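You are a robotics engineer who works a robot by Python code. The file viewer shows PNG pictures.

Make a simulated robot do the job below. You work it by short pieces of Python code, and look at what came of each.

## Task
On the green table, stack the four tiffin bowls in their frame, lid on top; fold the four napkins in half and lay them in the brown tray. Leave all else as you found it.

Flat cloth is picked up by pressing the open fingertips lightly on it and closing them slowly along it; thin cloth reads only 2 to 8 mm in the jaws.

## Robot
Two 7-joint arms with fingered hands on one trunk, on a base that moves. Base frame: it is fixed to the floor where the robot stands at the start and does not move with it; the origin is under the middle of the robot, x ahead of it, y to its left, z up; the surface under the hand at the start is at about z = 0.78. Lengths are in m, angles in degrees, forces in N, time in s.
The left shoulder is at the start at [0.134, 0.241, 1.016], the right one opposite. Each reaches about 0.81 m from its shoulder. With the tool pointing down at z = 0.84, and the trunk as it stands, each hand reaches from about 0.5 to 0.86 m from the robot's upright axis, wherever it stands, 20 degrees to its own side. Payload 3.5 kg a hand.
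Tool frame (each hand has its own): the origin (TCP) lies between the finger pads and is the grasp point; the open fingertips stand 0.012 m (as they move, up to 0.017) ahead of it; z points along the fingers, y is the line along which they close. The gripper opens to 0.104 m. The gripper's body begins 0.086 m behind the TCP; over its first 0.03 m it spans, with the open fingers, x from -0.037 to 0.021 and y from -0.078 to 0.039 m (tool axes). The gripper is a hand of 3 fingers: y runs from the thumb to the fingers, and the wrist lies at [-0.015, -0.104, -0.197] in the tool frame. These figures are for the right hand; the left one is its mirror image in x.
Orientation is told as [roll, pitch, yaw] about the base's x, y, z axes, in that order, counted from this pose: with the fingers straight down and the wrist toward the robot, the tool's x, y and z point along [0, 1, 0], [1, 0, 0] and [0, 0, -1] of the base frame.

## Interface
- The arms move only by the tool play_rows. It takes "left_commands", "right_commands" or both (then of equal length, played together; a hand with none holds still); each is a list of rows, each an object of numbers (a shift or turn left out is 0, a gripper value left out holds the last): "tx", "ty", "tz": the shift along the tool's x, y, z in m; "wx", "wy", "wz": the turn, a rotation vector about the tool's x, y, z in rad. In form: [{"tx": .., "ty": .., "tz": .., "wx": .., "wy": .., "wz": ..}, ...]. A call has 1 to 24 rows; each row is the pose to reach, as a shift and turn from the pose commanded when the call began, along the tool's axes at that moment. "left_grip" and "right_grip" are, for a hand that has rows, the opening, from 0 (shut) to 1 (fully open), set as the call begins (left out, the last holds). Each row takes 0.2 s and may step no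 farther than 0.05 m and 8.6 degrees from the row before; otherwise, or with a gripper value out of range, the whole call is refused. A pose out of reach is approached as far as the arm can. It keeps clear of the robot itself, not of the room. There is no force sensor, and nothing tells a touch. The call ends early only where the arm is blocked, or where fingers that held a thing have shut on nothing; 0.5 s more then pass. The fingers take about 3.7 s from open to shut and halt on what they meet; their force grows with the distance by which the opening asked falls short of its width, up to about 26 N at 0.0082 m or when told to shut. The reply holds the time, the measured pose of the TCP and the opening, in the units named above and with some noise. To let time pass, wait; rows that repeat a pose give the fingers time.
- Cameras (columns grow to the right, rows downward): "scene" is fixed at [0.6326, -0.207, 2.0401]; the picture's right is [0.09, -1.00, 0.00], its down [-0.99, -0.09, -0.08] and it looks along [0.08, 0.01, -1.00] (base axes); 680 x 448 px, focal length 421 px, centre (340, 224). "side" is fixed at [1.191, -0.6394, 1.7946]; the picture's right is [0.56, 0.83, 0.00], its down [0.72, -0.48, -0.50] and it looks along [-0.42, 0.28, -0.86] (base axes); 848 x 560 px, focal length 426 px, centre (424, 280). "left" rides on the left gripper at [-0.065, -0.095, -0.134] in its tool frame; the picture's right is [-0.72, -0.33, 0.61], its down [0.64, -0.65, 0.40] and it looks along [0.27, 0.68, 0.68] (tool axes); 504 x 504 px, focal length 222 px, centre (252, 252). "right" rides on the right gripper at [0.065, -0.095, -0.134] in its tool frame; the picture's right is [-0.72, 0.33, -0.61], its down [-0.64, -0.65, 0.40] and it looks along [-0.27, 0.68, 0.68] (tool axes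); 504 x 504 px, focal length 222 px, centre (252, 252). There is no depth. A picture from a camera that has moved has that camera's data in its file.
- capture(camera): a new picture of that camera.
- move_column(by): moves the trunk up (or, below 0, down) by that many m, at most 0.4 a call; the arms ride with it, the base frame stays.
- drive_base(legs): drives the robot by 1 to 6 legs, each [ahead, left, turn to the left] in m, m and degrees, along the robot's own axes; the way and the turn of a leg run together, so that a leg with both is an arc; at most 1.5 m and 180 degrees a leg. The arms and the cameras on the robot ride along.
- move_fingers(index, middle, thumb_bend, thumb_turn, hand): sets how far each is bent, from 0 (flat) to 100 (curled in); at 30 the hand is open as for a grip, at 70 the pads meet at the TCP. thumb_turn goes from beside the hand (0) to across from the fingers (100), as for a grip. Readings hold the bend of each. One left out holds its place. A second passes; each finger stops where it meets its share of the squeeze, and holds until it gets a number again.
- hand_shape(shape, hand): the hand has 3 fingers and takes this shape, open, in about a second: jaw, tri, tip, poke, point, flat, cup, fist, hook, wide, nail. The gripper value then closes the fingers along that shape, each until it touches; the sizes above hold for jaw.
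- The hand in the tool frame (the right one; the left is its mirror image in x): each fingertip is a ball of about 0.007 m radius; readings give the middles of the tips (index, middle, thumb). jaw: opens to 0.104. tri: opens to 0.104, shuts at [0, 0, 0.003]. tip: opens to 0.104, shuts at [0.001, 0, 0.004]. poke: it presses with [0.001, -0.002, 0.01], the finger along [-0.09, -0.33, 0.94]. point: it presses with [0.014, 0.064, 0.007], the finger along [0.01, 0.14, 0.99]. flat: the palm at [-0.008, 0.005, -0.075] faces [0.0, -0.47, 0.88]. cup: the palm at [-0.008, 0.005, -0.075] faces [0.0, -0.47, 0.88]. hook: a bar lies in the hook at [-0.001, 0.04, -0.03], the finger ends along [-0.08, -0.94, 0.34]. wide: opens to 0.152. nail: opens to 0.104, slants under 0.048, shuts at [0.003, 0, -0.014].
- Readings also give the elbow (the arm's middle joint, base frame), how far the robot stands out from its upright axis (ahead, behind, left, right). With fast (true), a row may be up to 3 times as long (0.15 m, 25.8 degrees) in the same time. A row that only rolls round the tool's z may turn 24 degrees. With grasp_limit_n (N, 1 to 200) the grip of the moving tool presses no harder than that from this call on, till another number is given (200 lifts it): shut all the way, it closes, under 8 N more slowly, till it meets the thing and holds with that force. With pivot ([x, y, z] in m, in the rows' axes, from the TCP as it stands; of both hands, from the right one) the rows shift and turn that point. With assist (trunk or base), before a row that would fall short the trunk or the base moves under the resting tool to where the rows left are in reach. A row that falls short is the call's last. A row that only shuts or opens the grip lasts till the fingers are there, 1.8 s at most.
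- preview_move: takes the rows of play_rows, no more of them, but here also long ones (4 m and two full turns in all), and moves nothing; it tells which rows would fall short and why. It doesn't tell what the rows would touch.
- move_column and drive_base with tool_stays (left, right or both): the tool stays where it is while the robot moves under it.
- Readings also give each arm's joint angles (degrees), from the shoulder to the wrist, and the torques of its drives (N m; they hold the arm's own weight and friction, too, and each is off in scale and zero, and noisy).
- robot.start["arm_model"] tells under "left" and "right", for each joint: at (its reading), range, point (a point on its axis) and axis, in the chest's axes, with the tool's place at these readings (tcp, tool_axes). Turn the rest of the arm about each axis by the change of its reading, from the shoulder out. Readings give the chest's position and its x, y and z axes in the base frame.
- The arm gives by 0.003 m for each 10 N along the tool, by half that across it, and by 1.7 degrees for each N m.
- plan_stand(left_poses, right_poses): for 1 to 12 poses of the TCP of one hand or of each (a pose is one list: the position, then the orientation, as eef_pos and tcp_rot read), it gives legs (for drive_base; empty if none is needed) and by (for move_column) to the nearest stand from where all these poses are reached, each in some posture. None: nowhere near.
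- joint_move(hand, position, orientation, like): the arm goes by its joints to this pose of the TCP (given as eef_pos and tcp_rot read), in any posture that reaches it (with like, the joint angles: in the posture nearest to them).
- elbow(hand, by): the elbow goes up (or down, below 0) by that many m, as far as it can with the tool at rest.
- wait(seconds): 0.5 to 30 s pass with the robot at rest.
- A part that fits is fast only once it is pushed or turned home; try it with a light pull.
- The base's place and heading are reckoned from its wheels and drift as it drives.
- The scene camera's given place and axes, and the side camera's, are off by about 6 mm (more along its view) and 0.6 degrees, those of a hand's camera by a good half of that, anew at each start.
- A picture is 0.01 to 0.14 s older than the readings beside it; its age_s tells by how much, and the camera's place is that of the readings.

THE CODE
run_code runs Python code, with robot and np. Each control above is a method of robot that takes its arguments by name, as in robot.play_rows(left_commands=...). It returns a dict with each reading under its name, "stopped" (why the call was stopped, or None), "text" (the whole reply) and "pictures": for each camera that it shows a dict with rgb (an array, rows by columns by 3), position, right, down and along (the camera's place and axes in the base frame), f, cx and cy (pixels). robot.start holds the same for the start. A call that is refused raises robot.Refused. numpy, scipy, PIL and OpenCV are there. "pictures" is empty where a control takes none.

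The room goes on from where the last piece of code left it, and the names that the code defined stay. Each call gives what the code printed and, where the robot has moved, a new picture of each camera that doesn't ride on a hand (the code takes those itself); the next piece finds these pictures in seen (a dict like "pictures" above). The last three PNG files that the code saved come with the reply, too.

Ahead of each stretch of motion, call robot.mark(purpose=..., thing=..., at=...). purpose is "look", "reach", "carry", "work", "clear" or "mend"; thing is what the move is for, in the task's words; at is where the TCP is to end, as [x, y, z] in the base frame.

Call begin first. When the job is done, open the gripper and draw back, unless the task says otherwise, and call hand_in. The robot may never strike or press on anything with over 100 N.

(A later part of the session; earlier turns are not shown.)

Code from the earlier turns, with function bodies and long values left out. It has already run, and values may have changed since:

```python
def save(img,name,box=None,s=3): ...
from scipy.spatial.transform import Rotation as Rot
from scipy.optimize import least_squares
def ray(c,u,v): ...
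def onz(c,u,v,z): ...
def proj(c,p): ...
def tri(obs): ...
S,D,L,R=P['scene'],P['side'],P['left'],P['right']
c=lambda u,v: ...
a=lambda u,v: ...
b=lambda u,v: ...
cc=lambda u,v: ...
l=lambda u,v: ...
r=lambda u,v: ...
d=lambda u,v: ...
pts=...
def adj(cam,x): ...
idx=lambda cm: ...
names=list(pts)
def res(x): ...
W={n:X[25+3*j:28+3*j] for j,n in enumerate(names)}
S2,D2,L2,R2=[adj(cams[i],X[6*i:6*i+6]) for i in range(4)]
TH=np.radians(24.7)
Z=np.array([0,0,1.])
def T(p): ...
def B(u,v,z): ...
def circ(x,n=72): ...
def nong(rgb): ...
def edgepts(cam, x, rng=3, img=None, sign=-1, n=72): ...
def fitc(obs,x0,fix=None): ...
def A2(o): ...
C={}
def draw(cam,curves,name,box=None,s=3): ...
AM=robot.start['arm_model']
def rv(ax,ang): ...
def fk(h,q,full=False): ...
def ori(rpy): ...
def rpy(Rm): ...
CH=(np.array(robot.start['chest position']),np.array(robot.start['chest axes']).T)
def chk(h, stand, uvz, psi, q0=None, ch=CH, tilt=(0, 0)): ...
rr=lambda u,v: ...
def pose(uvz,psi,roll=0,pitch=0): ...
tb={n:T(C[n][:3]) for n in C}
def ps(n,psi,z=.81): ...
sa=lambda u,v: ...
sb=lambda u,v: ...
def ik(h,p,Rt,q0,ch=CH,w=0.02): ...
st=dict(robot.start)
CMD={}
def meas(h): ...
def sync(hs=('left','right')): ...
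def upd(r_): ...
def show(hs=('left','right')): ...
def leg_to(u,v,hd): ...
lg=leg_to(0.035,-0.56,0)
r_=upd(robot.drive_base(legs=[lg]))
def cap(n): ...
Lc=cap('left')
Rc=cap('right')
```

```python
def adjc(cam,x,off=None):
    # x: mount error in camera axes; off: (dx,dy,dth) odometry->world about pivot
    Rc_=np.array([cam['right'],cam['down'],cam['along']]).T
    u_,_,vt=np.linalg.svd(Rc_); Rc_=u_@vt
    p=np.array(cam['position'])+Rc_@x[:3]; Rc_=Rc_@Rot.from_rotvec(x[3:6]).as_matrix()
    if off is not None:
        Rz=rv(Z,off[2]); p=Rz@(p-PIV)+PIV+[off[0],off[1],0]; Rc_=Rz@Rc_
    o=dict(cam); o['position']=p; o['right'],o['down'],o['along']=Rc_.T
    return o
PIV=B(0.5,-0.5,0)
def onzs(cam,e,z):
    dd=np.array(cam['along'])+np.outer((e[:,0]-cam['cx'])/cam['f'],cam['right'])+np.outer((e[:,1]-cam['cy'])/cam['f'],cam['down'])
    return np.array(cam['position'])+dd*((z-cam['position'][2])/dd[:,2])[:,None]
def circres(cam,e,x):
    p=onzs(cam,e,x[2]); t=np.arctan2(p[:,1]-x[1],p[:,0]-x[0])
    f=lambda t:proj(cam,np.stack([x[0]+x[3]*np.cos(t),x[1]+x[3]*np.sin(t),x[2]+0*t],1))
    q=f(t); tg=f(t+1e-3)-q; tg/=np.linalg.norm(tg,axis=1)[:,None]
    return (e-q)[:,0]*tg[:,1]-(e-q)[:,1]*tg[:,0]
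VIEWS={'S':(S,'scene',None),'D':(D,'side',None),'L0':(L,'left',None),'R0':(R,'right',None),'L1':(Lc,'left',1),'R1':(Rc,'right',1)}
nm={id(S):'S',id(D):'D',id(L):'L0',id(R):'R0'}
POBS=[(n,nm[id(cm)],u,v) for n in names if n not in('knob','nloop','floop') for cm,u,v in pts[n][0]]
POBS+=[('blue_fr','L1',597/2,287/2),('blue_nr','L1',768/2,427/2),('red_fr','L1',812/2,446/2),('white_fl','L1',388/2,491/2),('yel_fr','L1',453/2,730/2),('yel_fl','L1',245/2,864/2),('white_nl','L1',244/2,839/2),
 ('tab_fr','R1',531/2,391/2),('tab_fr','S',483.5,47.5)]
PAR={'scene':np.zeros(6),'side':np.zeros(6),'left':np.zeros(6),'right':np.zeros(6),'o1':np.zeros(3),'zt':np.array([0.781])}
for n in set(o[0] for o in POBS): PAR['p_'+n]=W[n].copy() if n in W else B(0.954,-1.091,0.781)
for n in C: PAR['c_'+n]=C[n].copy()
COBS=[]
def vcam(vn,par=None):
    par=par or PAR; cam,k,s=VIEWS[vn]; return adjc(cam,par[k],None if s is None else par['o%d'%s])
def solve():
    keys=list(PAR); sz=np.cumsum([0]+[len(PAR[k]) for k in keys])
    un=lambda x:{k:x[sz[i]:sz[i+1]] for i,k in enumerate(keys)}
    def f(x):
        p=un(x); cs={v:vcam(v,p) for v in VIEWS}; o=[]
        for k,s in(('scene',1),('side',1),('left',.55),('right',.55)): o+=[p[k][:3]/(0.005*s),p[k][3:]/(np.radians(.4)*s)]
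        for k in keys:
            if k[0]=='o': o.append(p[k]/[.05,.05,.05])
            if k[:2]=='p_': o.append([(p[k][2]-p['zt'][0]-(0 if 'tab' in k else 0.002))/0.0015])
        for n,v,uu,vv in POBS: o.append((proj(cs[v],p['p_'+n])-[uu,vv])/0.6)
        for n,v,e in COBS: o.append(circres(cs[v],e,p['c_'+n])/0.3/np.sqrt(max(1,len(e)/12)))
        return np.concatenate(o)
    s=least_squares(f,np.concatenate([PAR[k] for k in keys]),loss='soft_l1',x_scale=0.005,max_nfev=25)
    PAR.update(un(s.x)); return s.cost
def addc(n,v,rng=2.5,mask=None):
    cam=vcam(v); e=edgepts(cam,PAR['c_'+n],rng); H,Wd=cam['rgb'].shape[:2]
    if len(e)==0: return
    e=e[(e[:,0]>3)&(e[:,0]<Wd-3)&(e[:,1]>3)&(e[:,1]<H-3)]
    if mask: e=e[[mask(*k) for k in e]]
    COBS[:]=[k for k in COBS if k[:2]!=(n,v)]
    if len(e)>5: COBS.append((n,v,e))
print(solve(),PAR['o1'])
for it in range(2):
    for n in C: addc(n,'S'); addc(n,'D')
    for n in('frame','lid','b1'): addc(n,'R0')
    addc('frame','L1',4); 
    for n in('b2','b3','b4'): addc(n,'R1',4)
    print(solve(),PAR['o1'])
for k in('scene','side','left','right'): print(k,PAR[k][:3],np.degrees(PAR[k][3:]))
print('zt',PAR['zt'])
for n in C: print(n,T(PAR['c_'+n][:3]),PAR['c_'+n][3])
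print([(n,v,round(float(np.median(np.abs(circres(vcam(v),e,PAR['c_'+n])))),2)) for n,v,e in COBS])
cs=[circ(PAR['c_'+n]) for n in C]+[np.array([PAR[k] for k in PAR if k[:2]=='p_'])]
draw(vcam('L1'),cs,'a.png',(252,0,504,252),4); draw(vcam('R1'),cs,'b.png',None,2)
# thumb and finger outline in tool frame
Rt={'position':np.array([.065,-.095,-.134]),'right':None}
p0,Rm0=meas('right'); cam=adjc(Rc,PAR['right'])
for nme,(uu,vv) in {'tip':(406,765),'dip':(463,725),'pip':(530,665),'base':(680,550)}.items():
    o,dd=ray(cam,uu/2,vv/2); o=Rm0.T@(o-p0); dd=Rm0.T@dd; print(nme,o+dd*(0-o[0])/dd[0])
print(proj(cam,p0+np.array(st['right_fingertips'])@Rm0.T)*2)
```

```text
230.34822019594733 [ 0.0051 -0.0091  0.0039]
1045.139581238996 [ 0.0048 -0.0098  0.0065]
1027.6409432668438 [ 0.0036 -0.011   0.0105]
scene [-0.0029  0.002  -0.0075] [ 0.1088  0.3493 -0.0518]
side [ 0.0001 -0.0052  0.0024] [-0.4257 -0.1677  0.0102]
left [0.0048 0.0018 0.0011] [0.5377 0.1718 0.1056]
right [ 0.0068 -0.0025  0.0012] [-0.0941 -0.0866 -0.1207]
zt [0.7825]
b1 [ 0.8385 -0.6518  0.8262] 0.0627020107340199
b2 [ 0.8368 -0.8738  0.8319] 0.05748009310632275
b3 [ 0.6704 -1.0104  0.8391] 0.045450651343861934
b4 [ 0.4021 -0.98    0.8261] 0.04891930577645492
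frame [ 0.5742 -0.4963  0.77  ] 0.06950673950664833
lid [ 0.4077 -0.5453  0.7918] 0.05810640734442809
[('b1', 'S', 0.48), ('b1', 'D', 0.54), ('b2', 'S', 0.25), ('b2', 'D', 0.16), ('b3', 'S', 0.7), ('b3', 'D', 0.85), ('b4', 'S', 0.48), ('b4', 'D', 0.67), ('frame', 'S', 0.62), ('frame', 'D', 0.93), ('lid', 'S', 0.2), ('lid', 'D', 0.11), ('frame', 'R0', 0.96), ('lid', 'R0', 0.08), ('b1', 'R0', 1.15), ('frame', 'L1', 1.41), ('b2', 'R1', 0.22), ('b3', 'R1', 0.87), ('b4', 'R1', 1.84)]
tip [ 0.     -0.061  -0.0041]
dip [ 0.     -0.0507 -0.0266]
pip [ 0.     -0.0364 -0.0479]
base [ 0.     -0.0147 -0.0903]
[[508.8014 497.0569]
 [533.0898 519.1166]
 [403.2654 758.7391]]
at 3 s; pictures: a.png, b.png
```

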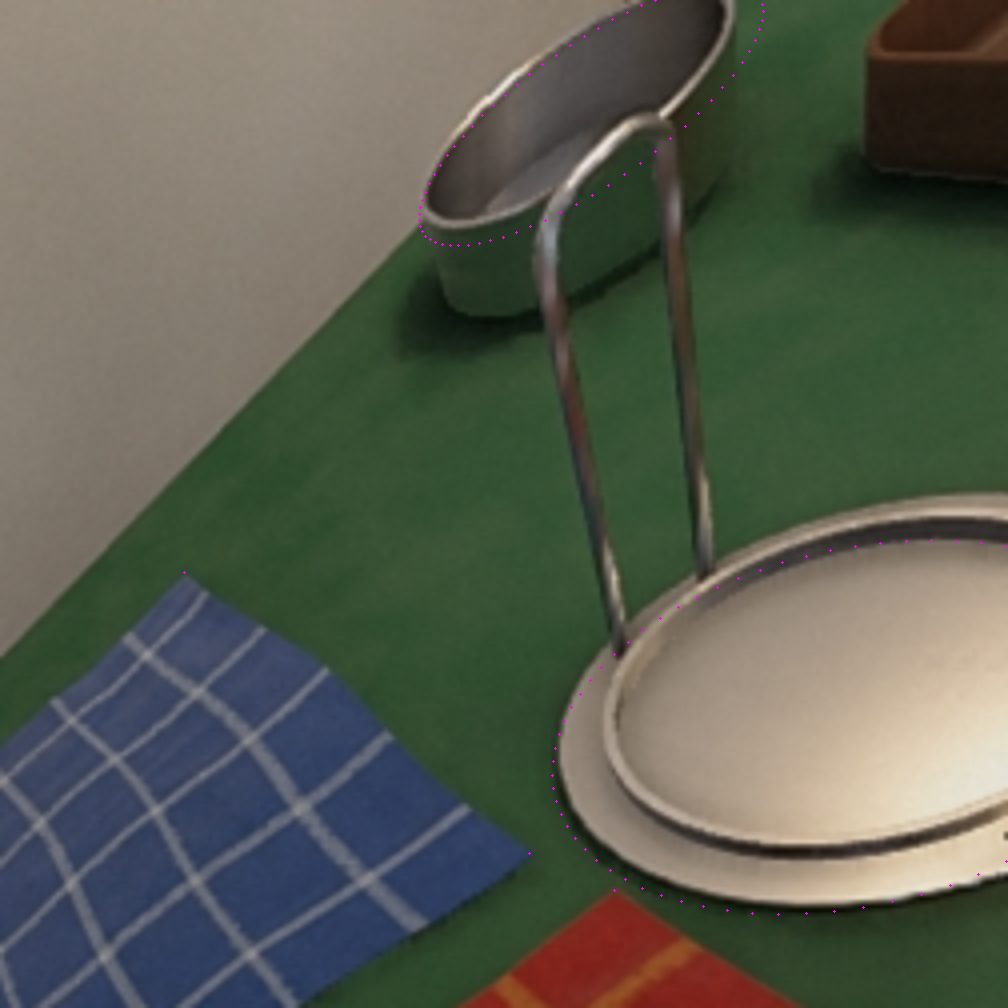

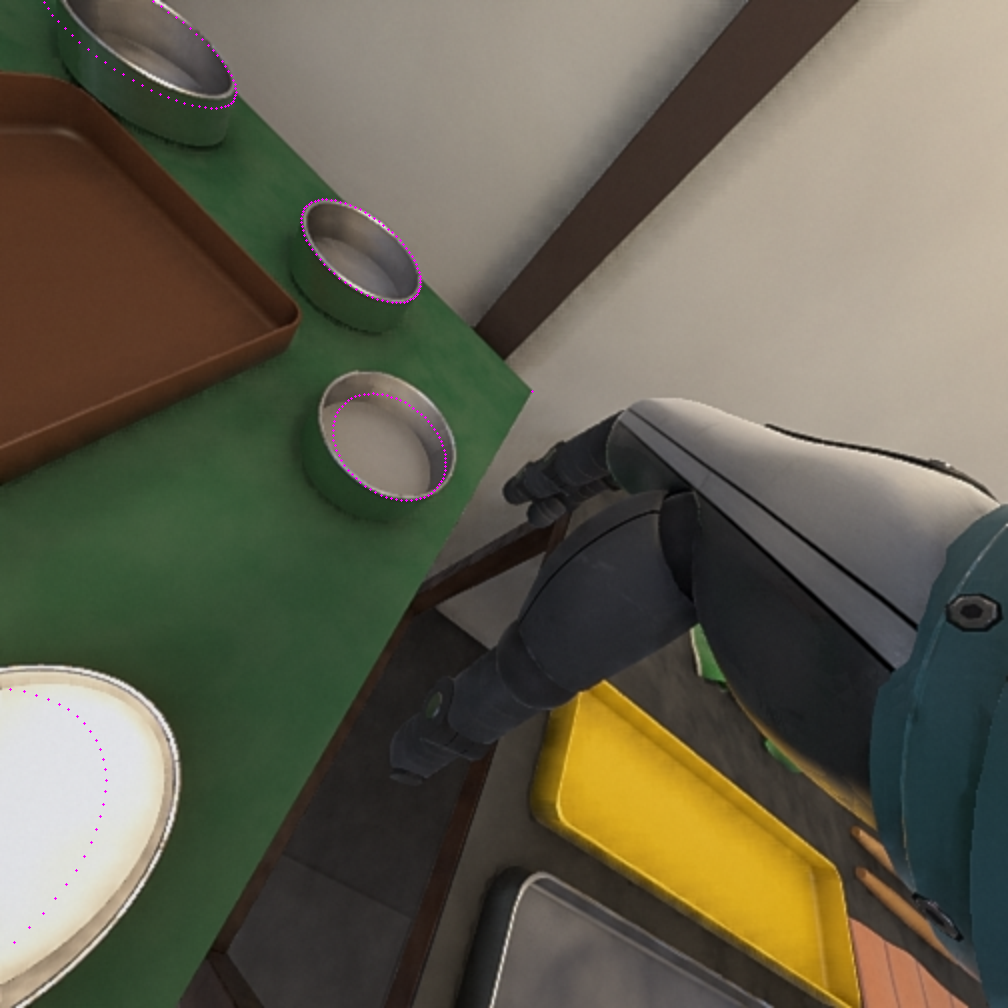

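```python
def solve():
    keys=list(PAR); sz=np.cumsum([0]+[len(PAR[k]) for k in keys])
    un=lambda x:{k:x[sz[i]:sz[i+1]] for i,k in enumerate(keys)}
    x00=np.concatenate([PAR[k] for k in keys])
    def f(dx):
        x=x00+dx*0.001
        p=un(x); cs={v:vcam(v,p) for v in VIEWS}; o=[dx/50]
        for k,s in(('scene',1),('side',1),('left',.55),('right',.55)): o+=[p[k][:3]/(0.005*s),p[k][3:]/(np.radians(.4)*s)]
        for k in keys:
            if k[:2]=='p_': o.append([(p[k][2]-p['zt'][0]-(0 if 'tab' in k else 0.002))/0.0015])
        for n in('b2','b3','b4'): o.append((p['c_'+n][2:]-p['c_b1'][2:])/0.0003)
        for n,v,uu,vv in POBS: o.append((proj(cs[v],p['p_'+n])-[uu,vv])/0.6)
        for n,v,e in COBS:
            rr_=circres(cs[v],e,p['c_'+n])/0.3; rr_=np.sign(rr_)*np.sqrt(np.log1p(rr_**2))
            o.append(rr_/np.sqrt(max(1,len(e)/15)))
        return np.concatenate(o)
    s=least_squares(f,np.zeros(len(x00)),loss='soft_l1',f_scale=2,max_nfev=25)
    PAR.update(un(x00+s.x*0.001)); return s.cost
for k in('scene','side','left','right'): PAR[k]=np.zeros(6)
PAR['o1']=np.array([0.005,-0.009,0.0])
for n in C: PAR['c_'+n]=C[n].copy()
COBS[:]=[]
for n in C:
    COBS.append((n,'S',edgepts(S2,C[n],2))); COBS.append((n,'D',edgepts(D2,C[n],2)))
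print(solve(),PAR['o1'])
for it in range(2):
    for n in('frame','lid','b1'): addc(n,'R0',2)
    addc('frame','L1',3); 
    for n in('b2','b3','b4'): addc(n,'R1',3)
    print(solve(),PAR['o1'])
for k in('scene','side','left','right'): print(k,PAR[k][:3],np.degrees(PAR[k][3:]))
print('zt',PAR['zt'])
for n in C: print(n,T(PAR['c_'+n][:3]),PAR['c_'+n][3])
print([(n,v,round(float(np.median(np.abs(circres(vcam(v),e,PAR['c_'+n])))),2)) for n,v,e in COBS])
cs=[circ(PAR['c_'+n]) for n in C]+[np.array([PAR[k] for k in PAR if k[:2]=='p_'])]
draw(vcam('L1'),cs,'a.png',(252,0,504,252),4); draw(vcam('R1'),cs,'b.png',None,2)
```

```text
477.1835827374392 [ 0.0051 -0.0092  0.0044]
529.9945107493538 [ 0.0033 -0.0092  0.0028]
515.8332326118757 [ 0.0025 -0.0088  0.001 ]
scene [-0.0045  0.0005 -0.007 ] [-0.0016  0.3201 -0.0247]
side [ 0.0023 -0.003   0.0037] [-0.2753 -0.2057  0.1064]
left [0.0039 0.0007 0.0022] [ 0.0659  0.1741 -0.063 ]
right [ 0.0031 -0.001  -0.0005] [-0.0476  0.0325  0.0773]
zt [0.7813]
b1 [ 0.8436 -0.6497  0.8282] 0.058126695217384595
b2 [ 0.837  -0.8717  0.8281] 0.05805746311463586
b3 [ 0.6816 -1.0012  0.8284] 0.05802210588951619
b4 [ 0.4024 -0.9884  0.8281] 0.057992459248436365
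frame [ 0.5681 -0.4956  0.7849] 0.07181820706670126
lid [ 0.4074 -0.5425  0.7898] 0.0583132796305839
[('b1', 'S', 0.11), ('b1', 'D', 0.1), ('b2', 'S', 0.15), ('b2', 'D', 0.15), ('b3', 'S', 0.24), ('b3', 'D', 0.13), ('b4', 'S', 0.25), ('b4', 'D', 0.13), ('frame', 'S', 0.1), ('frame', 'D', 0.17), ('lid', 'S', 0.1), ('lid', 'D', 0.1), ('frame', 'R0', 0.21), ('lid', 'R0', 0.06), ('b1', 'R0', 0.81), ('frame', 'L1', 0.08), ('b2', 'R1', 0.19), ('b3', 'R1', 0.14), ('b4', 'R1', 0.08)]
at 3 s; pictures: a.png, b.png
```

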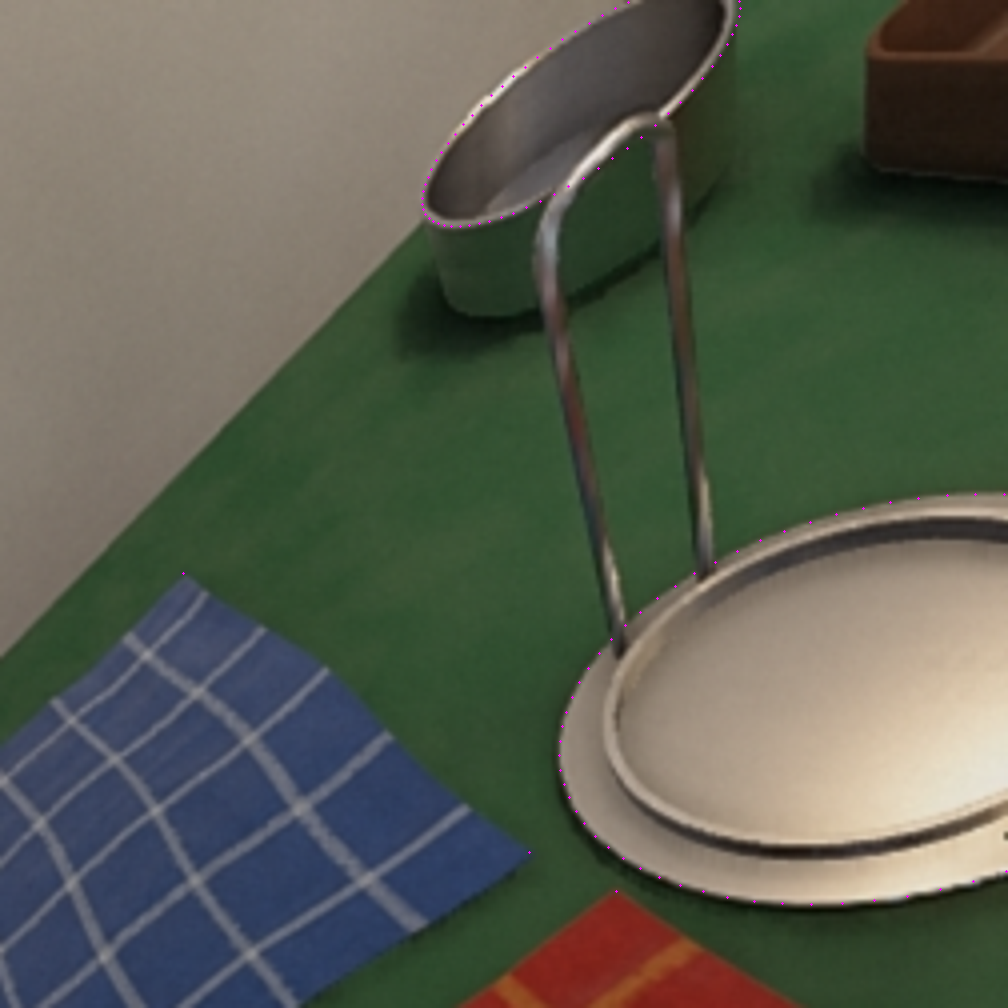

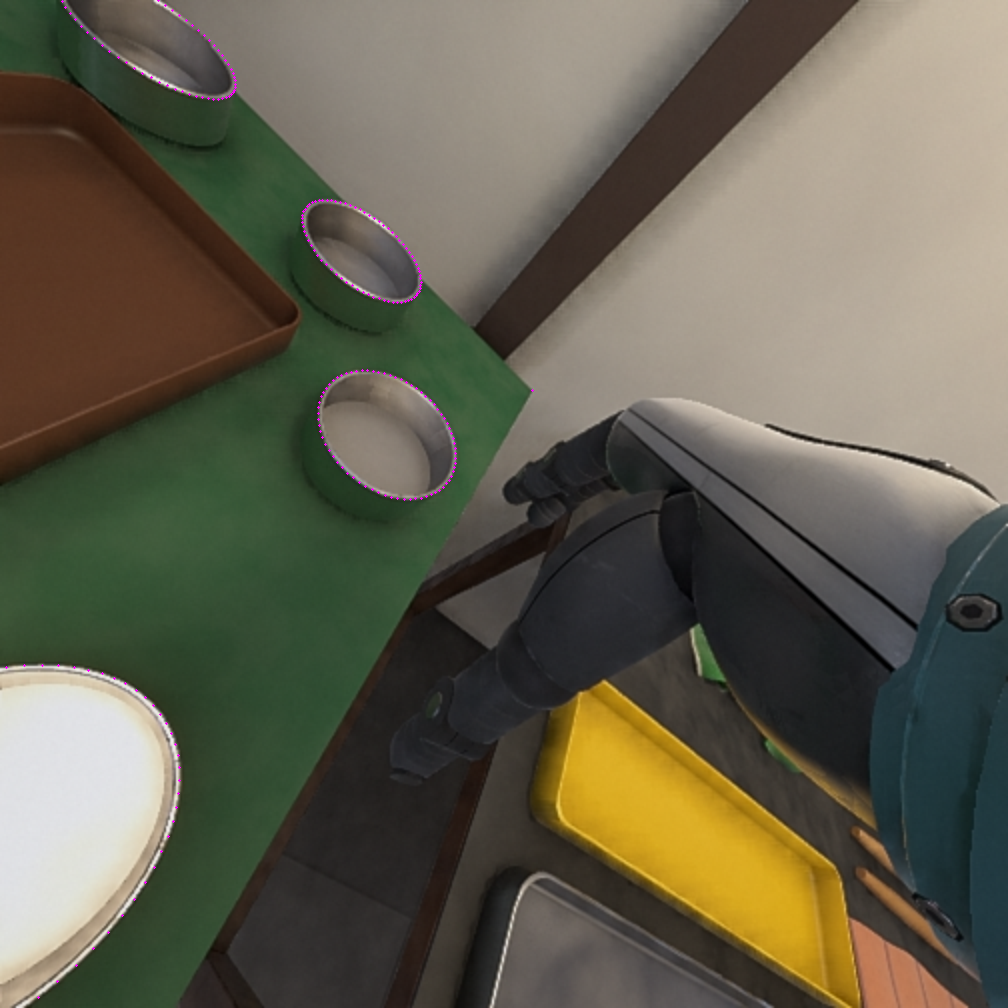

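```python
OFF={'cur':1}
def off(): return PAR['o%d'%OFF['cur']]
RT=rv(Z,TH)
def w2o(x):
    # x=[u,v,z,roll,pitch,psi] in world-table coords -> odometry pose
    o=off(); Rz=rv(Z,-o[2]); p=Rz@(B(*x[:3])-PIV-[o[0],o[1],0])+PIV
    return p,Rz@RT@ori(x[3:6])
def o2w(p,Rm):
    o=off(); Rz=rv(Z,o[2]); pw=Rz@(p-PIV)+PIV+[o[0],o[1],0]
    return np.r_[T(pw),rpy(RT.T@Rz@Rm)]
def cur(h): return o2w(*CMD[h])
def act(h): return o2w(*meas(h))
def show(hs=('left','right')):
    for h in hs: print(h,'act',np.round(act(h),4),'cmd',np.round(cur(h)[:3],4),'open',st[h+'_opening'],'q',st[h+'_joint angles'])
    print('t',st['time_s'],'chest',st['chest position'],st['chest axes'][0])
def path(wps,vmax=0.044,wmax=7.8,blend=0.05,acc=0.35,vend=None):
    # wps: array (n, 6*k); returns rows (m,6k)
    wps=np.array(wps,float); k=wps.shape[1]//6
    def ln(a,b):
        return max(max(np.linalg.norm((b-a)[6*i:6*i+3])/vmax,(Rot.from_euler('xyz',a[6*i+3:6*i+6],degrees=True).inv()*Rot.from_euler('xyz',b[6*i+3:6*i+6],degrees=True)).magnitude()*57.3/wmax) for i in range(k))
    dist=lambda a,b:max(np.linalg.norm((b-a)[6*i:6*i+3]) for i in range(k))
    bl=blend if hasattr(blend,'__len__') else [blend]*(len(wps)-2)
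    den=[wps[0]]
    for i in range(1,len(wps)):
        if i<len(wps)-1:
            f1=min(0.5 if i>1 else 0.9,bl[i-1]/max(1e-6,dist(wps[i-1],wps[i]))); f2=min(0.5 if i<len(wps)-2 else 0.9,bl[i-1]/max(1e-6,dist(wps[i],wps[i+1])))
            a_=wps[i]+(wps[i-1]-wps[i])*f1; b_=wps[i]+(wps[i+1]-wps[i])*f2; s0=den[-1]
            den+=[s0+(a_-s0)*t for t in np.linspace(0,1,16)[1:]]
            den+=[(1-t)**2*a_+2*t*(1-t)*wps[i]+t*t*b_ for t in np.linspace(0,1,12)[1:]]
        else:
            s0=den[-1]; den+=[s0+(wps[i]-s0)*t for t in np.linspace(0,1,16)[1:]]
    den=np.array(den); s=np.r_[0,np.cumsum([ln(den[i],den[i+1])+1e-7 for i in range(len(den)-1)])]
    ss=np.linspace(0,s[-1],400); sm=(ss[1:]+ss[:-1])/2
    v=np.minimum(1,np.minimum(np.sqrt(2*acc*sm),np.sqrt(2*(vend or acc)*(s[-1]-sm))))
    tt=np.r_[0,np.cumsum(np.diff(ss)/v)]; n=max(1,int(np.ceil(tt[-1]-0.02)))
    sq=np.interp(np.linspace(0,tt[-1],n+1)[1:],tt,ss)
    return np.stack([np.interp(sq,s,den[:,j]) for j in range(6*k)],1)
def rows(h,xs):
    p0,Rm0=CMD[h]; out=[]
    for x in xs:
        p,Rm=w2o(x); t=Rm0.T@(p-p0); w=Rot.from_matrix(Rm0.T@Rm).as_rotvec()
        out.append(dict(zip(('tx','ty','tz','wx','wy','wz'),map(float,np.r_[t,w]))))
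    return out
def play(tr,grip={},**kw):
    n=len(next(iter(tr.values()))); nch=int(np.ceil(n/24)); r_=None
    for ii in np.array_split(np.arange(n),nch):
        a_={h+'_commands':rows(h,np.array(xs)[ii]) for h,xs in tr.items()}
        a_.update({h+'_grip':float(g) for h,g in grip.items()})
        r_=upd(robot.play_rows(**a_,**kw))
        if r_.get('stopped'): sync(list(tr)); print(r_['text'][:600]); return r_
        for h,xs in tr.items(): CMD[h]=w2o(np.array(xs)[ii][-1])
    return r_
def plan(h,wps,**kw): return path([cur(h)]+[np.array(w,float) for w in wps],**kw)
def prev(tr):
    n=len(next(iter(tr.values()))); ii=np.unique(np.linspace(0,n-1,min(n,24)).round().astype(int))
    r_=robot.preview_move(**{h+'_commands':rows(h,np.array(xs)[ii]) for h,xs in tr.items()}); print(n,'rows;',r_['text']); return r_
def mark(p,t,x): robot.mark(purpose=p,thing=t,at=[float(k) for k in w2o(np.r_[x[:3],0,0,0])[0]])
def tool(x,q): return np.array(x[:3])+ori(x[3:6])@np.array(q)
def tcp_for(c_,rot,q): return np.r_[np.array(c_)-ori(rot)@np.array(q),rot]
def Cw(n): return T(PAR['c_'+n][:3])
GQ=[-0.0015,0.003,-0.012]
g4=tcp_for(Cw('b4'),[0,0,60],GQ); print(g4)
tr=plan('right',[g4+[0,0,0.11,0,0,0],g4+[0,0,0.045,0,0,0]])
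prev({'right':tr})
fr=tcp_for(Cw('frame')+[0,0,0.047],[0,0,90],GQ)
prev({'right':plan('right',[g4+[0,0,0.11,0,0,0],g4,g4+[0,0,0.15,0,0,0],fr+[0,0,0.19,0,0,0],fr])})
```

```text
[ 0.3996 -0.9902  0.8161  0.      0.     60.    ]
12 rows; every row is in reach
right fingertips at the last pose, as now bent (base frame): [[0.773, -0.666, 0.858], [0.79, -0.666, 0.857], [0.768, -0.783, 0.859]]
30 rows; right hand would fall short: row 19, 20, 21, 22, 23, 24 (row 19: joint 2 at its end (1 is at the shoulder); short by 0.057 m and 3.0 degrees; another posture of the arm reaches the last pose; with assist the robot looks for a place from which the rows are in reach)
right fingertips at the last pose, as now bent (base frame): [[0.691, -0.157, 0.816], [0.706, -0.149, 0.815], [0.746, -0.261, 0.817]]
at 3 s; pictures: scene, side
```

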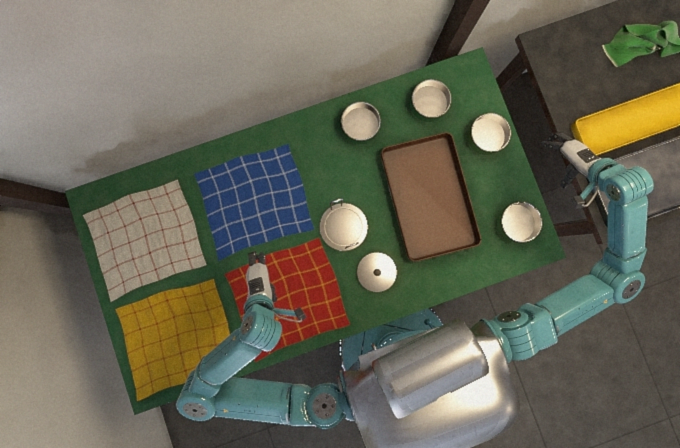

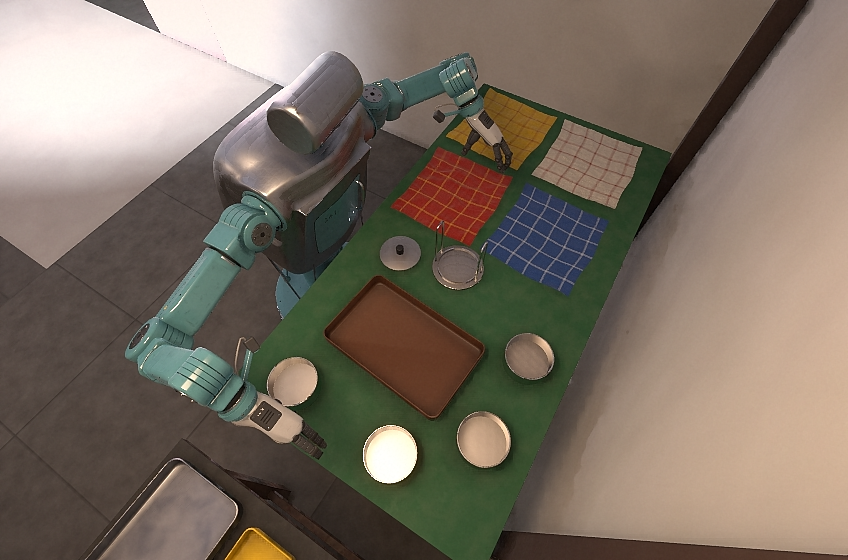

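```python
def chest(): return np.array(st['chest position']),np.array(st['chest axes']).T
def ikx(h,x,q0,**k): p,Rm=w2o(x); return ik(h,p,Rm,q0,chest(),**k)
def track(h,xs,q0,ch=None,verbose=True):
    ch=ch or chest(); lo,hi=np.array(AM[h]['range']).T; q=np.array(q0,float); out=[]
    for x in xs:
        p,Rt=w2o(x); pc=ch[1].T@(p-ch[0]); Rc_=ch[1].T@Rt
        for k in range(12):
            pos,Rm,ps_,axs=fk(h,q,True)
            e=np.r_[pc-pos,0.3*Rot.from_matrix(Rc_@Rm.T).as_rotvec()]
            J=np.vstack([np.cross(axs,pos-ps_).T,0.3*axs.T])
            dq=np.degrees(J.T@np.linalg.solve(J@J.T+1e-4*np.eye(6),e)); dq*=min(1,4/max(1e-9,np.abs(dq).max()))
            q=np.clip(q+dq,lo,hi)
        el=ch[0]+ch[1]@ps_[3]
        out.append((q.copy(),np.linalg.norm(e)))
        if verbose: print(np.round(x,2),np.round(q),round(np.linalg.norm(e)*1000),'elbow',np.round(T(el),2))
    return out
full=plan('right',[g4+[0,0,0.11,0,0,0],g4,g4+[0,0,0.15,0,0,0],fr+[0,0,0.19,0,0,0],fr])
_=track('right',full,st['right_joint angles'])
for n,x in (('b4',g4),('fr',fr),('frup',fr+[0,0,.19,0,0,0])):
    for q0 in ([31,81,25,100,82,-91,6],[100,40,-40,90,80,-80,0],[60,40,0,90,80,-80,0]):
        q,e,m=ikx('right',x,q0); print(n,np.round(q),round(e*1000),round(m),np.round(T(chest()[0]+chest()[1]@fk('right',q,True)[2][3]),2))
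```

```text
[ 0.52 -1.07  0.96  0.1   0.    1.64] [ 31.  80.  26. 101.  82. -93.   4.] 0 elbow [ 0.2  -1.08  0.98]
[ 0.51 -1.06  0.96  0.09  0.    6.1 ] [ 31.  77.  30. 102.  83. -96.   0.] 0 elbow [ 0.2  -1.07  0.97]
[ 0.5  -1.05  0.95  0.08  0.   13.11] [  30.   73.   34.  103.   85. -100.   -6.] 0 elbow [ 0.2  -1.07  0.95]
[ 0.48 -1.04  0.95  0.07  0.   20.79] [  29.   70.   37.  104.   88. -104.  -11.] 0 elbow [ 0.2  -1.07  0.94]
[ 0.47 -1.03  0.94  0.05  0.   28.47] [  28.   68.   40.  106.   91. -108.  -17.] 0 elbow [ 0.21 -1.06  0.93]
[ 0.45 -1.02  0.94  0.04  0.   36.14] [  28.   66.   42.  107.   95. -111.  -21.] 0 elbow [ 0.21 -1.06  0.92]
[ 0.43 -1.01  0.94  0.03  0.   43.82] [  28.   64.   44.  108.   99. -115.  -26.] 0 elbow [ 0.21 -1.06  0.91]
[ 0.42 -1.    0.93  0.01  0.   51.5 ] [  22.   64.   47.  110.  104. -115.  -31.] 2 elbow [ 0.19 -1.06  0.9 ]
[ 0.4  -0.99  0.9   0.    0.   58.81] [  15.   60.   50.  113.  106. -115.  -37.] 1 elbow [ 0.18 -1.05  0.89]
[ 0.4  -0.99  0.85  0.    0.   60.  ] [  12.   54.   50.  115.  101. -115.  -43.] 0 elbow [ 0.17 -1.03  0.86]
[ 0.4  -0.99  0.87  0.    0.   60.  ] [  13.   56.   50.  114.  103. -115.  -41.] 0 elbow [ 0.17 -1.04  0.87]
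[ 0.4  -0.99  0.91  0.    0.   60.  ] [  16.   63.   50.  112.  109. -115.  -36.] 0 elbow [ 0.18 -1.06  0.9 ]
[ 0.4  -0.98  0.95  0.    0.   60.73] [  19.   71.   48.  111.  115. -113.  -32.] 0 elbow [ 0.19 -1.07  0.94]
[ 0.42 -0.94  0.97  0.    0.   62.99] [  21.   77.   42.  113.  120. -104.  -29.] 0 elbow [ 0.19 -1.07  0.97]
[ 0.43 -0.9   0.97  0.    0.   65.48] [ 20.  85.  35. 117. 124. -93. -29.] 0 elbow [ 0.19 -1.08  1.01]
[ 0.44 -0.86  0.98  0.    0.   67.98] [ 17.  96.  31. 119. 130. -80. -32.] 0 elbow [ 0.19 -1.07  1.06]
[ 0.46 -0.82  0.98  0.    0.   70.47] [ 10. 108.  32. 119. 137. -69. -35.] 0 elbow [ 0.21 -1.06  1.12]
[ 0.47 -0.78  0.99  0.    0.   72.96] [  3. 117.  36. 119. 143. -61. -37.] 0 elbow [ 0.23 -1.04  1.16]
[ 0.49 -0.74  0.99  0.    0.   75.46] [ -4. 125.  41. 116. 147. -56. -38.] 0 elbow [ 0.26 -1.01  1.18]
[ 0.5  -0.7   0.99  0.    0.   77.95] [ -9. 133.  46. 113. 151. -53. -39.] 0 elbow [ 0.29 -0.98  1.2 ]
[ 0.51 -0.66  1.    0.    0.   80.44] [-14. 141.  50. 108. 154. -51. -40.] 0 elbow [ 0.32 -0.95  1.22]
[ 0.53 -0.61  1.    0.    0.   82.94] [-19. 147.  55. 102. 155. -51. -40.] 6 elbow [ 0.34 -0.92  1.22]
[ 0.54 -0.57  1.    0.    0.   85.43] [-25. 147.  62.  95. 152. -53. -38.] 51 elbow [ 0.36 -0.92  1.2 ]
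[ 0.56 -0.53  1.01  0.    0.   87.93] [-30. 147.  67.  88. 150. -55. -37.] 104 elbow [ 0.38 -0.92  1.18]
[ 0.57 -0.5   0.98  0.    0.   89.81] [-36. 147.  70.  86. 146. -53. -37.] 141 elbow [ 0.39 -0.92  1.16]
[ 0.57 -0.5   0.94  0.    0.   90.  ] [-41. 147.  70.  89. 140. -49. -35.] 137 elbow [ 0.4  -0.92  1.14]
[ 0.57 -0.5   0.9   0.    0.   90.  ] [-47. 147.  70.  92. 133. -46. -33.] 133 elbow [ 0.41 -0.92  1.12]
[ 0.57 -0.5   0.86  0.    0.   90.  ] [-52. 147.  71.  93. 127. -43. -31.] 131 elbow [ 0.42 -0.92  1.1 ]
[ 0.57 -0.5   0.83  0.    0.   90.  ] [-56. 147.  72.  93. 122. -42. -29.] 131 elbow [ 0.43 -0.92  1.08]
[ 0.57 -0.5   0.82  0.    0.   90.  ] [-59. 147.  74.  93. 118. -43. -28.] 129 elbow [ 0.43 -0.92  1.07]
b4 [-30.  64.  64. 115. 110. -86. -54.] 0 29 [ 0.09 -1.06  0.94]
b4 [114. 112. -94. 115. 120. -72. -61.] 0 29 [ 0.08 -1.07  1.01]
b4 [-30.  64.  64. 115. 110. -86. -54.] 0 29 [ 0.09 -1.06  0.94]
fr [ 99.  18. -77.  89.  94. -65. -22.] 0 41 [ 0.46 -0.84  0.97]
fr [ 99.  18. -77.  89.  94. -65. -22.] 0 41 [ 0.46 -0.84  0.97]
fr [ 99.  18. -77.  89.  94. -65. -22.] 0 41 [ 0.46 -0.84  0.97]
frup [122.  13. -71.  76. 112. -79. -21.] 0 36 [ 0.46 -0.82  1.09]
frup [122.  13. -71.  76. 112. -79. -21.] 0 36 [ 0.46 -0.82  1.09]
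frup [122.  13. -71.  76. 112. -79. -21.] 0 36 [ 0.46 -0.82  1.09]
at 3 s; pictures: none, as the robot has not moved
```

```python
for psi in (45,60):
  g4=tcp_for(Cw('b4'),[0,0,psi],GQ)
  for via in ([0.54,-0.93,0.91,0,0,psi],[0.56,-0.82,0.93,0,0,70]):
    full=plan('right',[g4+[0,0,0.09,0,0,0],g4,g4+[0,0,0.07,0,0,0],via,fr+[0,-0.1,0.19,0,0,0],fr+[0,0,0.19,0,0,0],fr],blend=[.03,0,.04,.1,.05,.01])
    o=track('right',full,st['right_joint angles'],verbose=False)
    print(psi,via,np.round(o[-1][0]),max(k[0][1] for k in o),max(k[1] for k in o)); prev({'right':full})
```

```text
45 [0.54, -0.93, 0.91, 0, 0, 45] [ 82.  10. -53.  89.  76. -84. -24.] 78.93270549010856 0.0008662903213086831
29 rows; every row is in reach
right fingertips at the last pose, as now bent (base frame): [[0.691, -0.157, 0.816], [0.706, -0.149, 0.815], [0.746, -0.261, 0.817]]
45 [0.56, -0.82, 0.93, 0, 0, 70] [ 83.  10. -54.  89.  76. -84. -24.] 78.99325085681018 0.0009454019512638178
29 rows; every row is in reach
right fingertips at the last pose, as now bent (base frame): [[0.691, -0.157, 0.816], [0.706, -0.149, 0.815], [0.746, -0.261, 0.817]]
60 [0.54, -0.93, 0.91, 0, 0, 60] [ 83.  11. -55.  89.  77. -83. -23.] 79.47033220675347 0.0011980021955750111
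31 rows; every row is in reach
right fingertips at the last pose, as now bent (base frame): [[0.691, -0.157, 0.816], [0.706, -0.149, 0.815], [0.746, -0.261, 0.817]]
60 [0.56, -0.82, 0.93, 0, 0, 70] [ 84.  11. -55.  89.  78. -83. -23.] 79.51305561343425 0.0013159197028691073
31 rows; every row is in reach
right fingertips at the last pose, as now bent (base frame): [[0.691, -0.157, 0.816], [0.706, -0.149, 0.815], [0.746, -0.261, 0.817]]
at 3 s; pictures: scene, side
```

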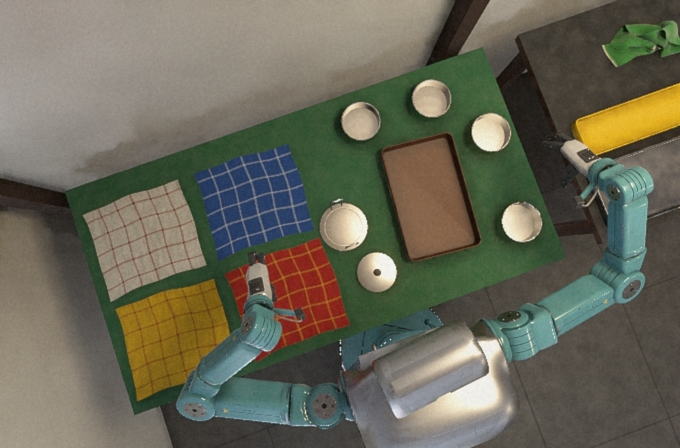

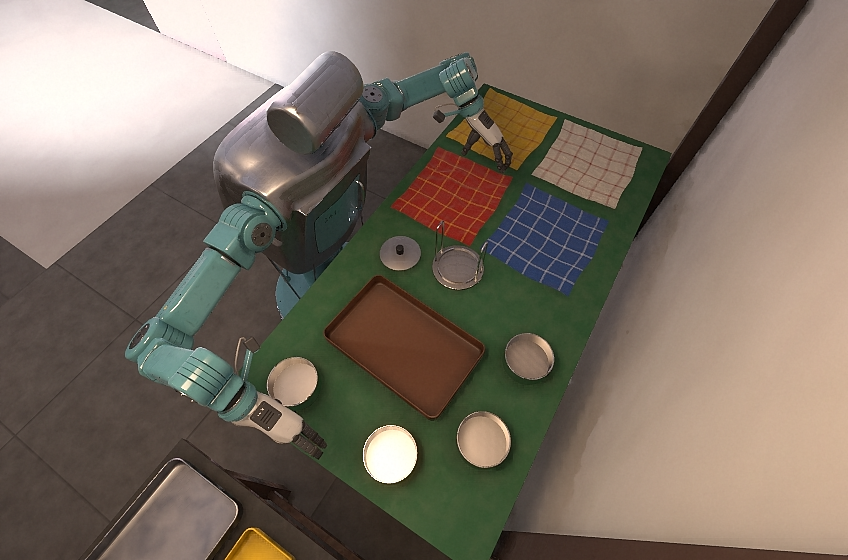

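```python
g4=tcp_for(Cw('b4'),[0,0,45],GQ)
mark('reach','first tiffin bowl',g4)
upd(robot.hand_shape(shape='wide',hand='right')); print(st['right_fingertips'],st['right_opening'],st['right_bend'])
tr=plan('right',[g4+[0,0,0.09,0,0,0],g4+[0,0,0.035,0,0,0]],blend=0.04)
play({'right':tr},grip={'right':0.92}); show(); print(st['right_fingertips'],st['right_bend'])
def addview(name,h):
    VIEWS[name]=(cap(h),h,OFF['cur']); return vcam(name)
cm=addview('R2','right')
def tips(h): x=act(h); return np.array([B(*tool(x,q)) for q in st[h+'_fingertips']])
draw(cm,[circ(PAR['c_'+n]) for n in C]+[tips('right')],'a.png',None,2)
```

```text
[[0.0063, 0.0824, -0.0137], [-0.0114, 0.082, -0.0128], [0.0025, -0.0832, -0.0144]] 0.1501 [14.0, 17.0, 0.0, 100.0]
left act [ 0.5033 -0.2587  0.9516  0.      0.     -0.2439] cmd [ 0.5033 -0.2582  0.9516] open 0.1037 q [92.5, 69.9, -38.2, 135.8, 79.0, -101.7, 56.9]
right act [ 0.399  -0.99    0.851  -0.1    -0.     44.8561] cmd [ 0.3992 -0.9894  0.8511] open 0.1391 q [-7.6, 56.2, 60.8, 121.4, 100.0, -99.6, -33.1]
t 6.6 chest [0.3612, -0.424, 1.0224] [0.863, 0.3918, -0.3189]
[[0.006, 0.0759, -0.009], [-0.0115, 0.0771, -0.0079], [0.0002, -0.0771, -0.009]] [19.0, 20.0, 0.0, 100.0]
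at 7 s; pictures: scene, side, a.png
```

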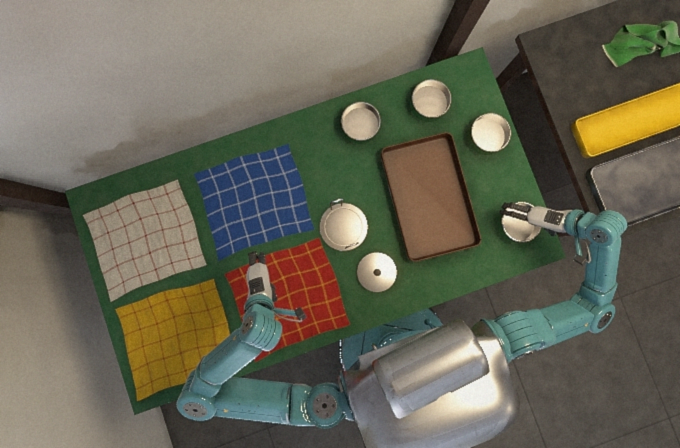

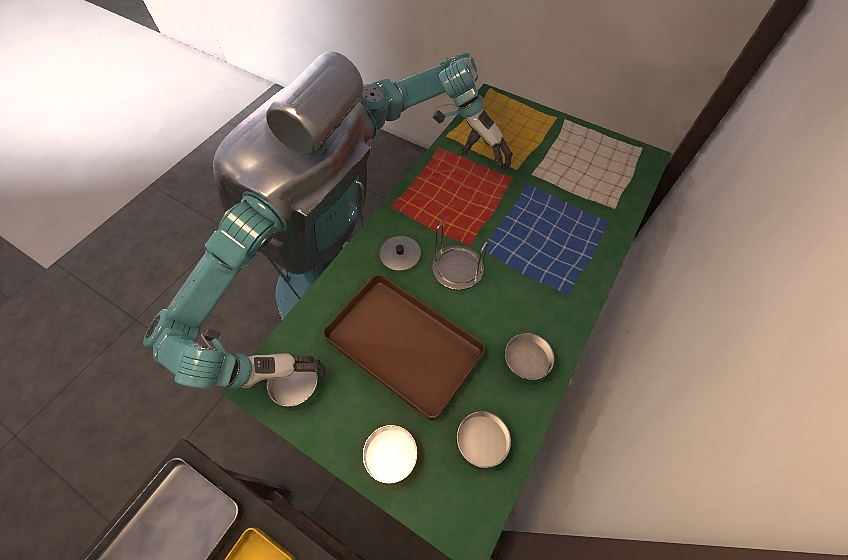

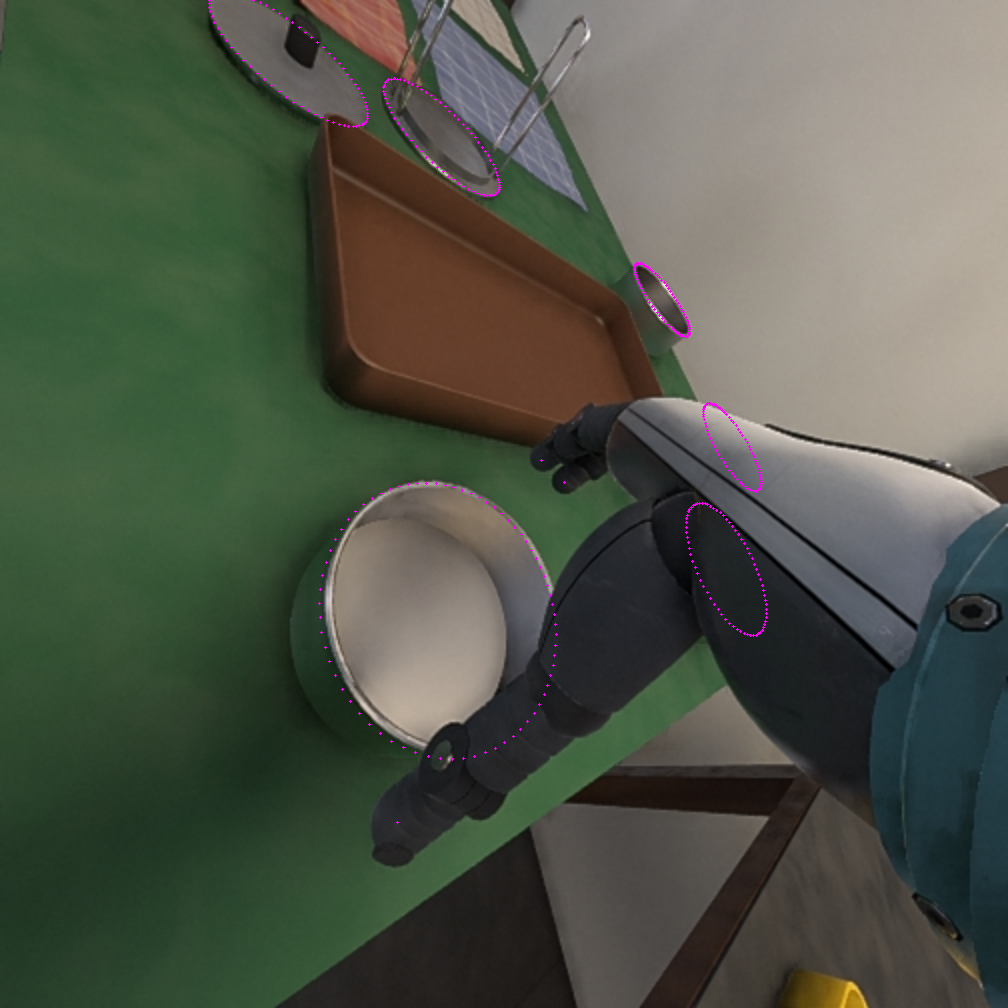

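```python
addc('b4','R2',3.5,mask=lambda u,v: u+v*0.0<272 and v<365 and not(u>255 and v>300)); addc('frame','R2',2); addc('lid','R2',2)
print(solve(),PAR['o1'])
for k in('scene','side','left','right'): print(k,PAR[k][:3],np.degrees(PAR[k][3:]))
print('zt',PAR['zt'])
for n in C: print(n,Cw(n),PAR['c_'+n][3])
cm=vcam('R2'); x=act('right'); p0=B(*x[:3]); Rm0=RT@ori(x[3:])
for nme,(uu,vv) in {'end':(393,852),'tip':(401,826),'dip':(463,775),'pip':(560,700),'base':(680,550)}.items():
    o,dd=ray(cm,uu/2,vv/2); o=Rm0.T@(o-p0); dd=Rm0.T@dd; print(nme,o+dd*(0-o[0])/dd[0])
draw(cm,[circ(PAR['c_'+n]) for n in C]+[tips('right')],'a.png',(130,190,380,450),4)
save(seen['side']['rgb'],'b.png',(220,320,340,420),8)
```

```text
537.1252706837782 [ 0.0033 -0.0087  0.0017]
scene [-0.0032  0.0008 -0.0068] [ 0.059   0.2527 -0.0558]
side [ 0.0024 -0.0029  0.0046] [-0.2751 -0.1572  0.0554]
left [0.0035 0.0003 0.002 ] [ 0.0678  0.1525 -0.0972]
right [ 0.0026 -0.0013 -0.0002] [0.0634 0.1121 0.1679]
zt [0.782]
b1 [ 0.8442 -0.6496  0.83  ] 0.05798954841625814
b2 [ 0.8377 -0.8713  0.8299] 0.05790377998192489
b3 [ 0.6826 -1.0006  0.8301] 0.057871472882165126
b4 [ 0.4046 -0.9877  0.8301] 0.05775719270808231
frame [ 0.5691 -0.4957  0.7857] 0.07182466991391688
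lid [ 0.4086 -0.5424  0.7903] 0.05824751154021559
end [ 0.     -0.0824 -0.0113]
tip [ 0.     -0.0769 -0.0098]
dip [ 0.     -0.0646 -0.0299]
pip [ 0.     -0.0487 -0.0583]
base [ 0.     -0.0152 -0.087 ]
at 7 s; pictures: a.png, b.png
```

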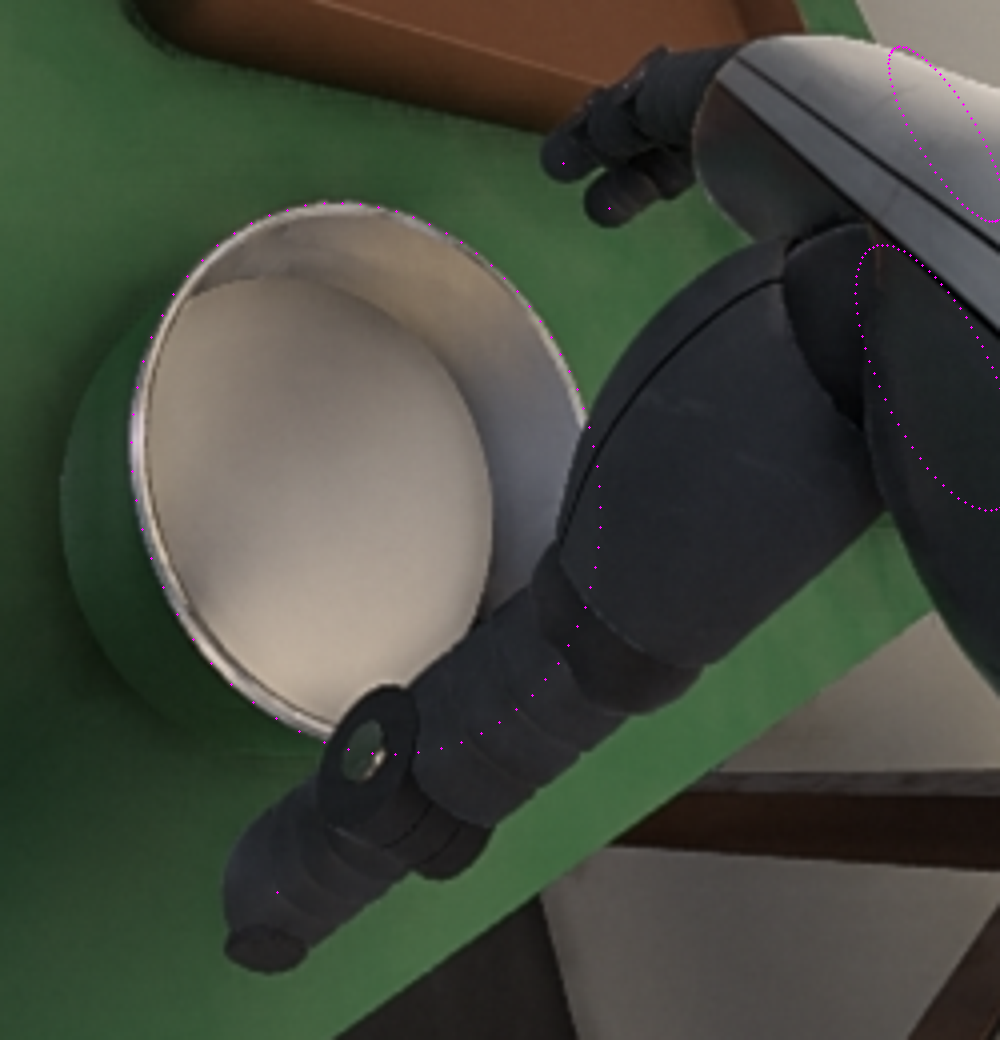

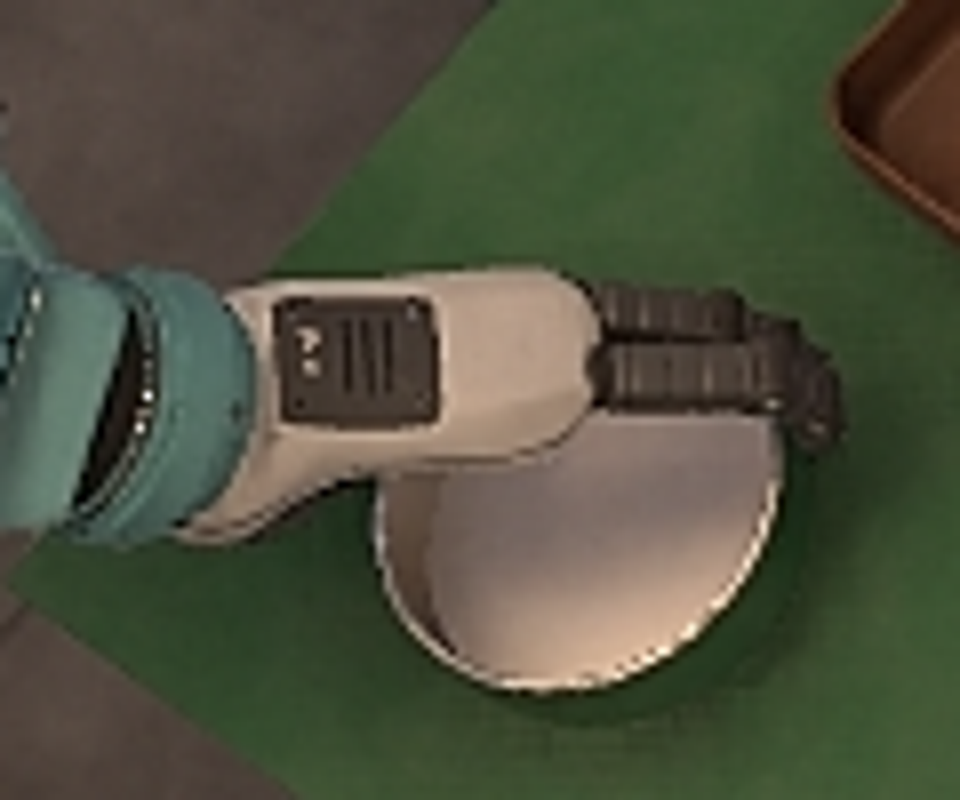

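```python
GQ=[-0.0015,0.004,-0.013]
g4=tcp_for(Cw('b4'),[0,0,45],GQ)
mark('reach','first tiffin bowl',g4)
play({'right':plan('right',[g4],acc=0.2)})
r_=play({'right':[g4]},grip={'right':0},grasp_limit_n=10)
show(['right']); print(st['right_fingertips'],st['right_bend']); print(r_['text'][-400:])
cm=addview('R3','right')
draw(cm,[circ(PAR['c_b4'])]+[tips('right')],'a.png',(130,190,380,450),4)
```

```text
right act [ 0.4005 -0.9906  0.8179 -0.1    -0.2    44.8993] cmd [ 0.4007 -0.9895  0.8171] open 0.114 q [-9.0, 52.2, 57.6, 121.6, 96.1, -97.0, -37.0]
t 9.8 chest [0.361, -0.4242, 1.0224] [0.8631, 0.3918, -0.3186]
[[0.0057, 0.0646, -0.0014], [-0.0119, 0.0629, 0.0031], [-0.0009, -0.0631, -0.0003]] [28.0, 28.0, 38.0, 97.0]
[1.54, 9.36, 5.45, 2.4, 0.19, 0.58, 0.12]
right_elbow: [0.525, -0.892, 0.862]
right joints allow a turn about the tool's z of: [50.0, -160.0]
trunk travel left (down, up): [-0.117, 0.638]
robot x, y, heading: [0.2549, -0.4677, 24.7]
stands out: [0.54, 0.24, 0.59, 0.58]
chest position: [0.361, -0.4242, 1.0224]
chest axes: [[0.8631, 0.3918, -0.3186], [-0.4133, 0.9106, 0.0], [0.2901, 0.1317, 0.9479]]
at 10 s; pictures: scene, side, a.png
```

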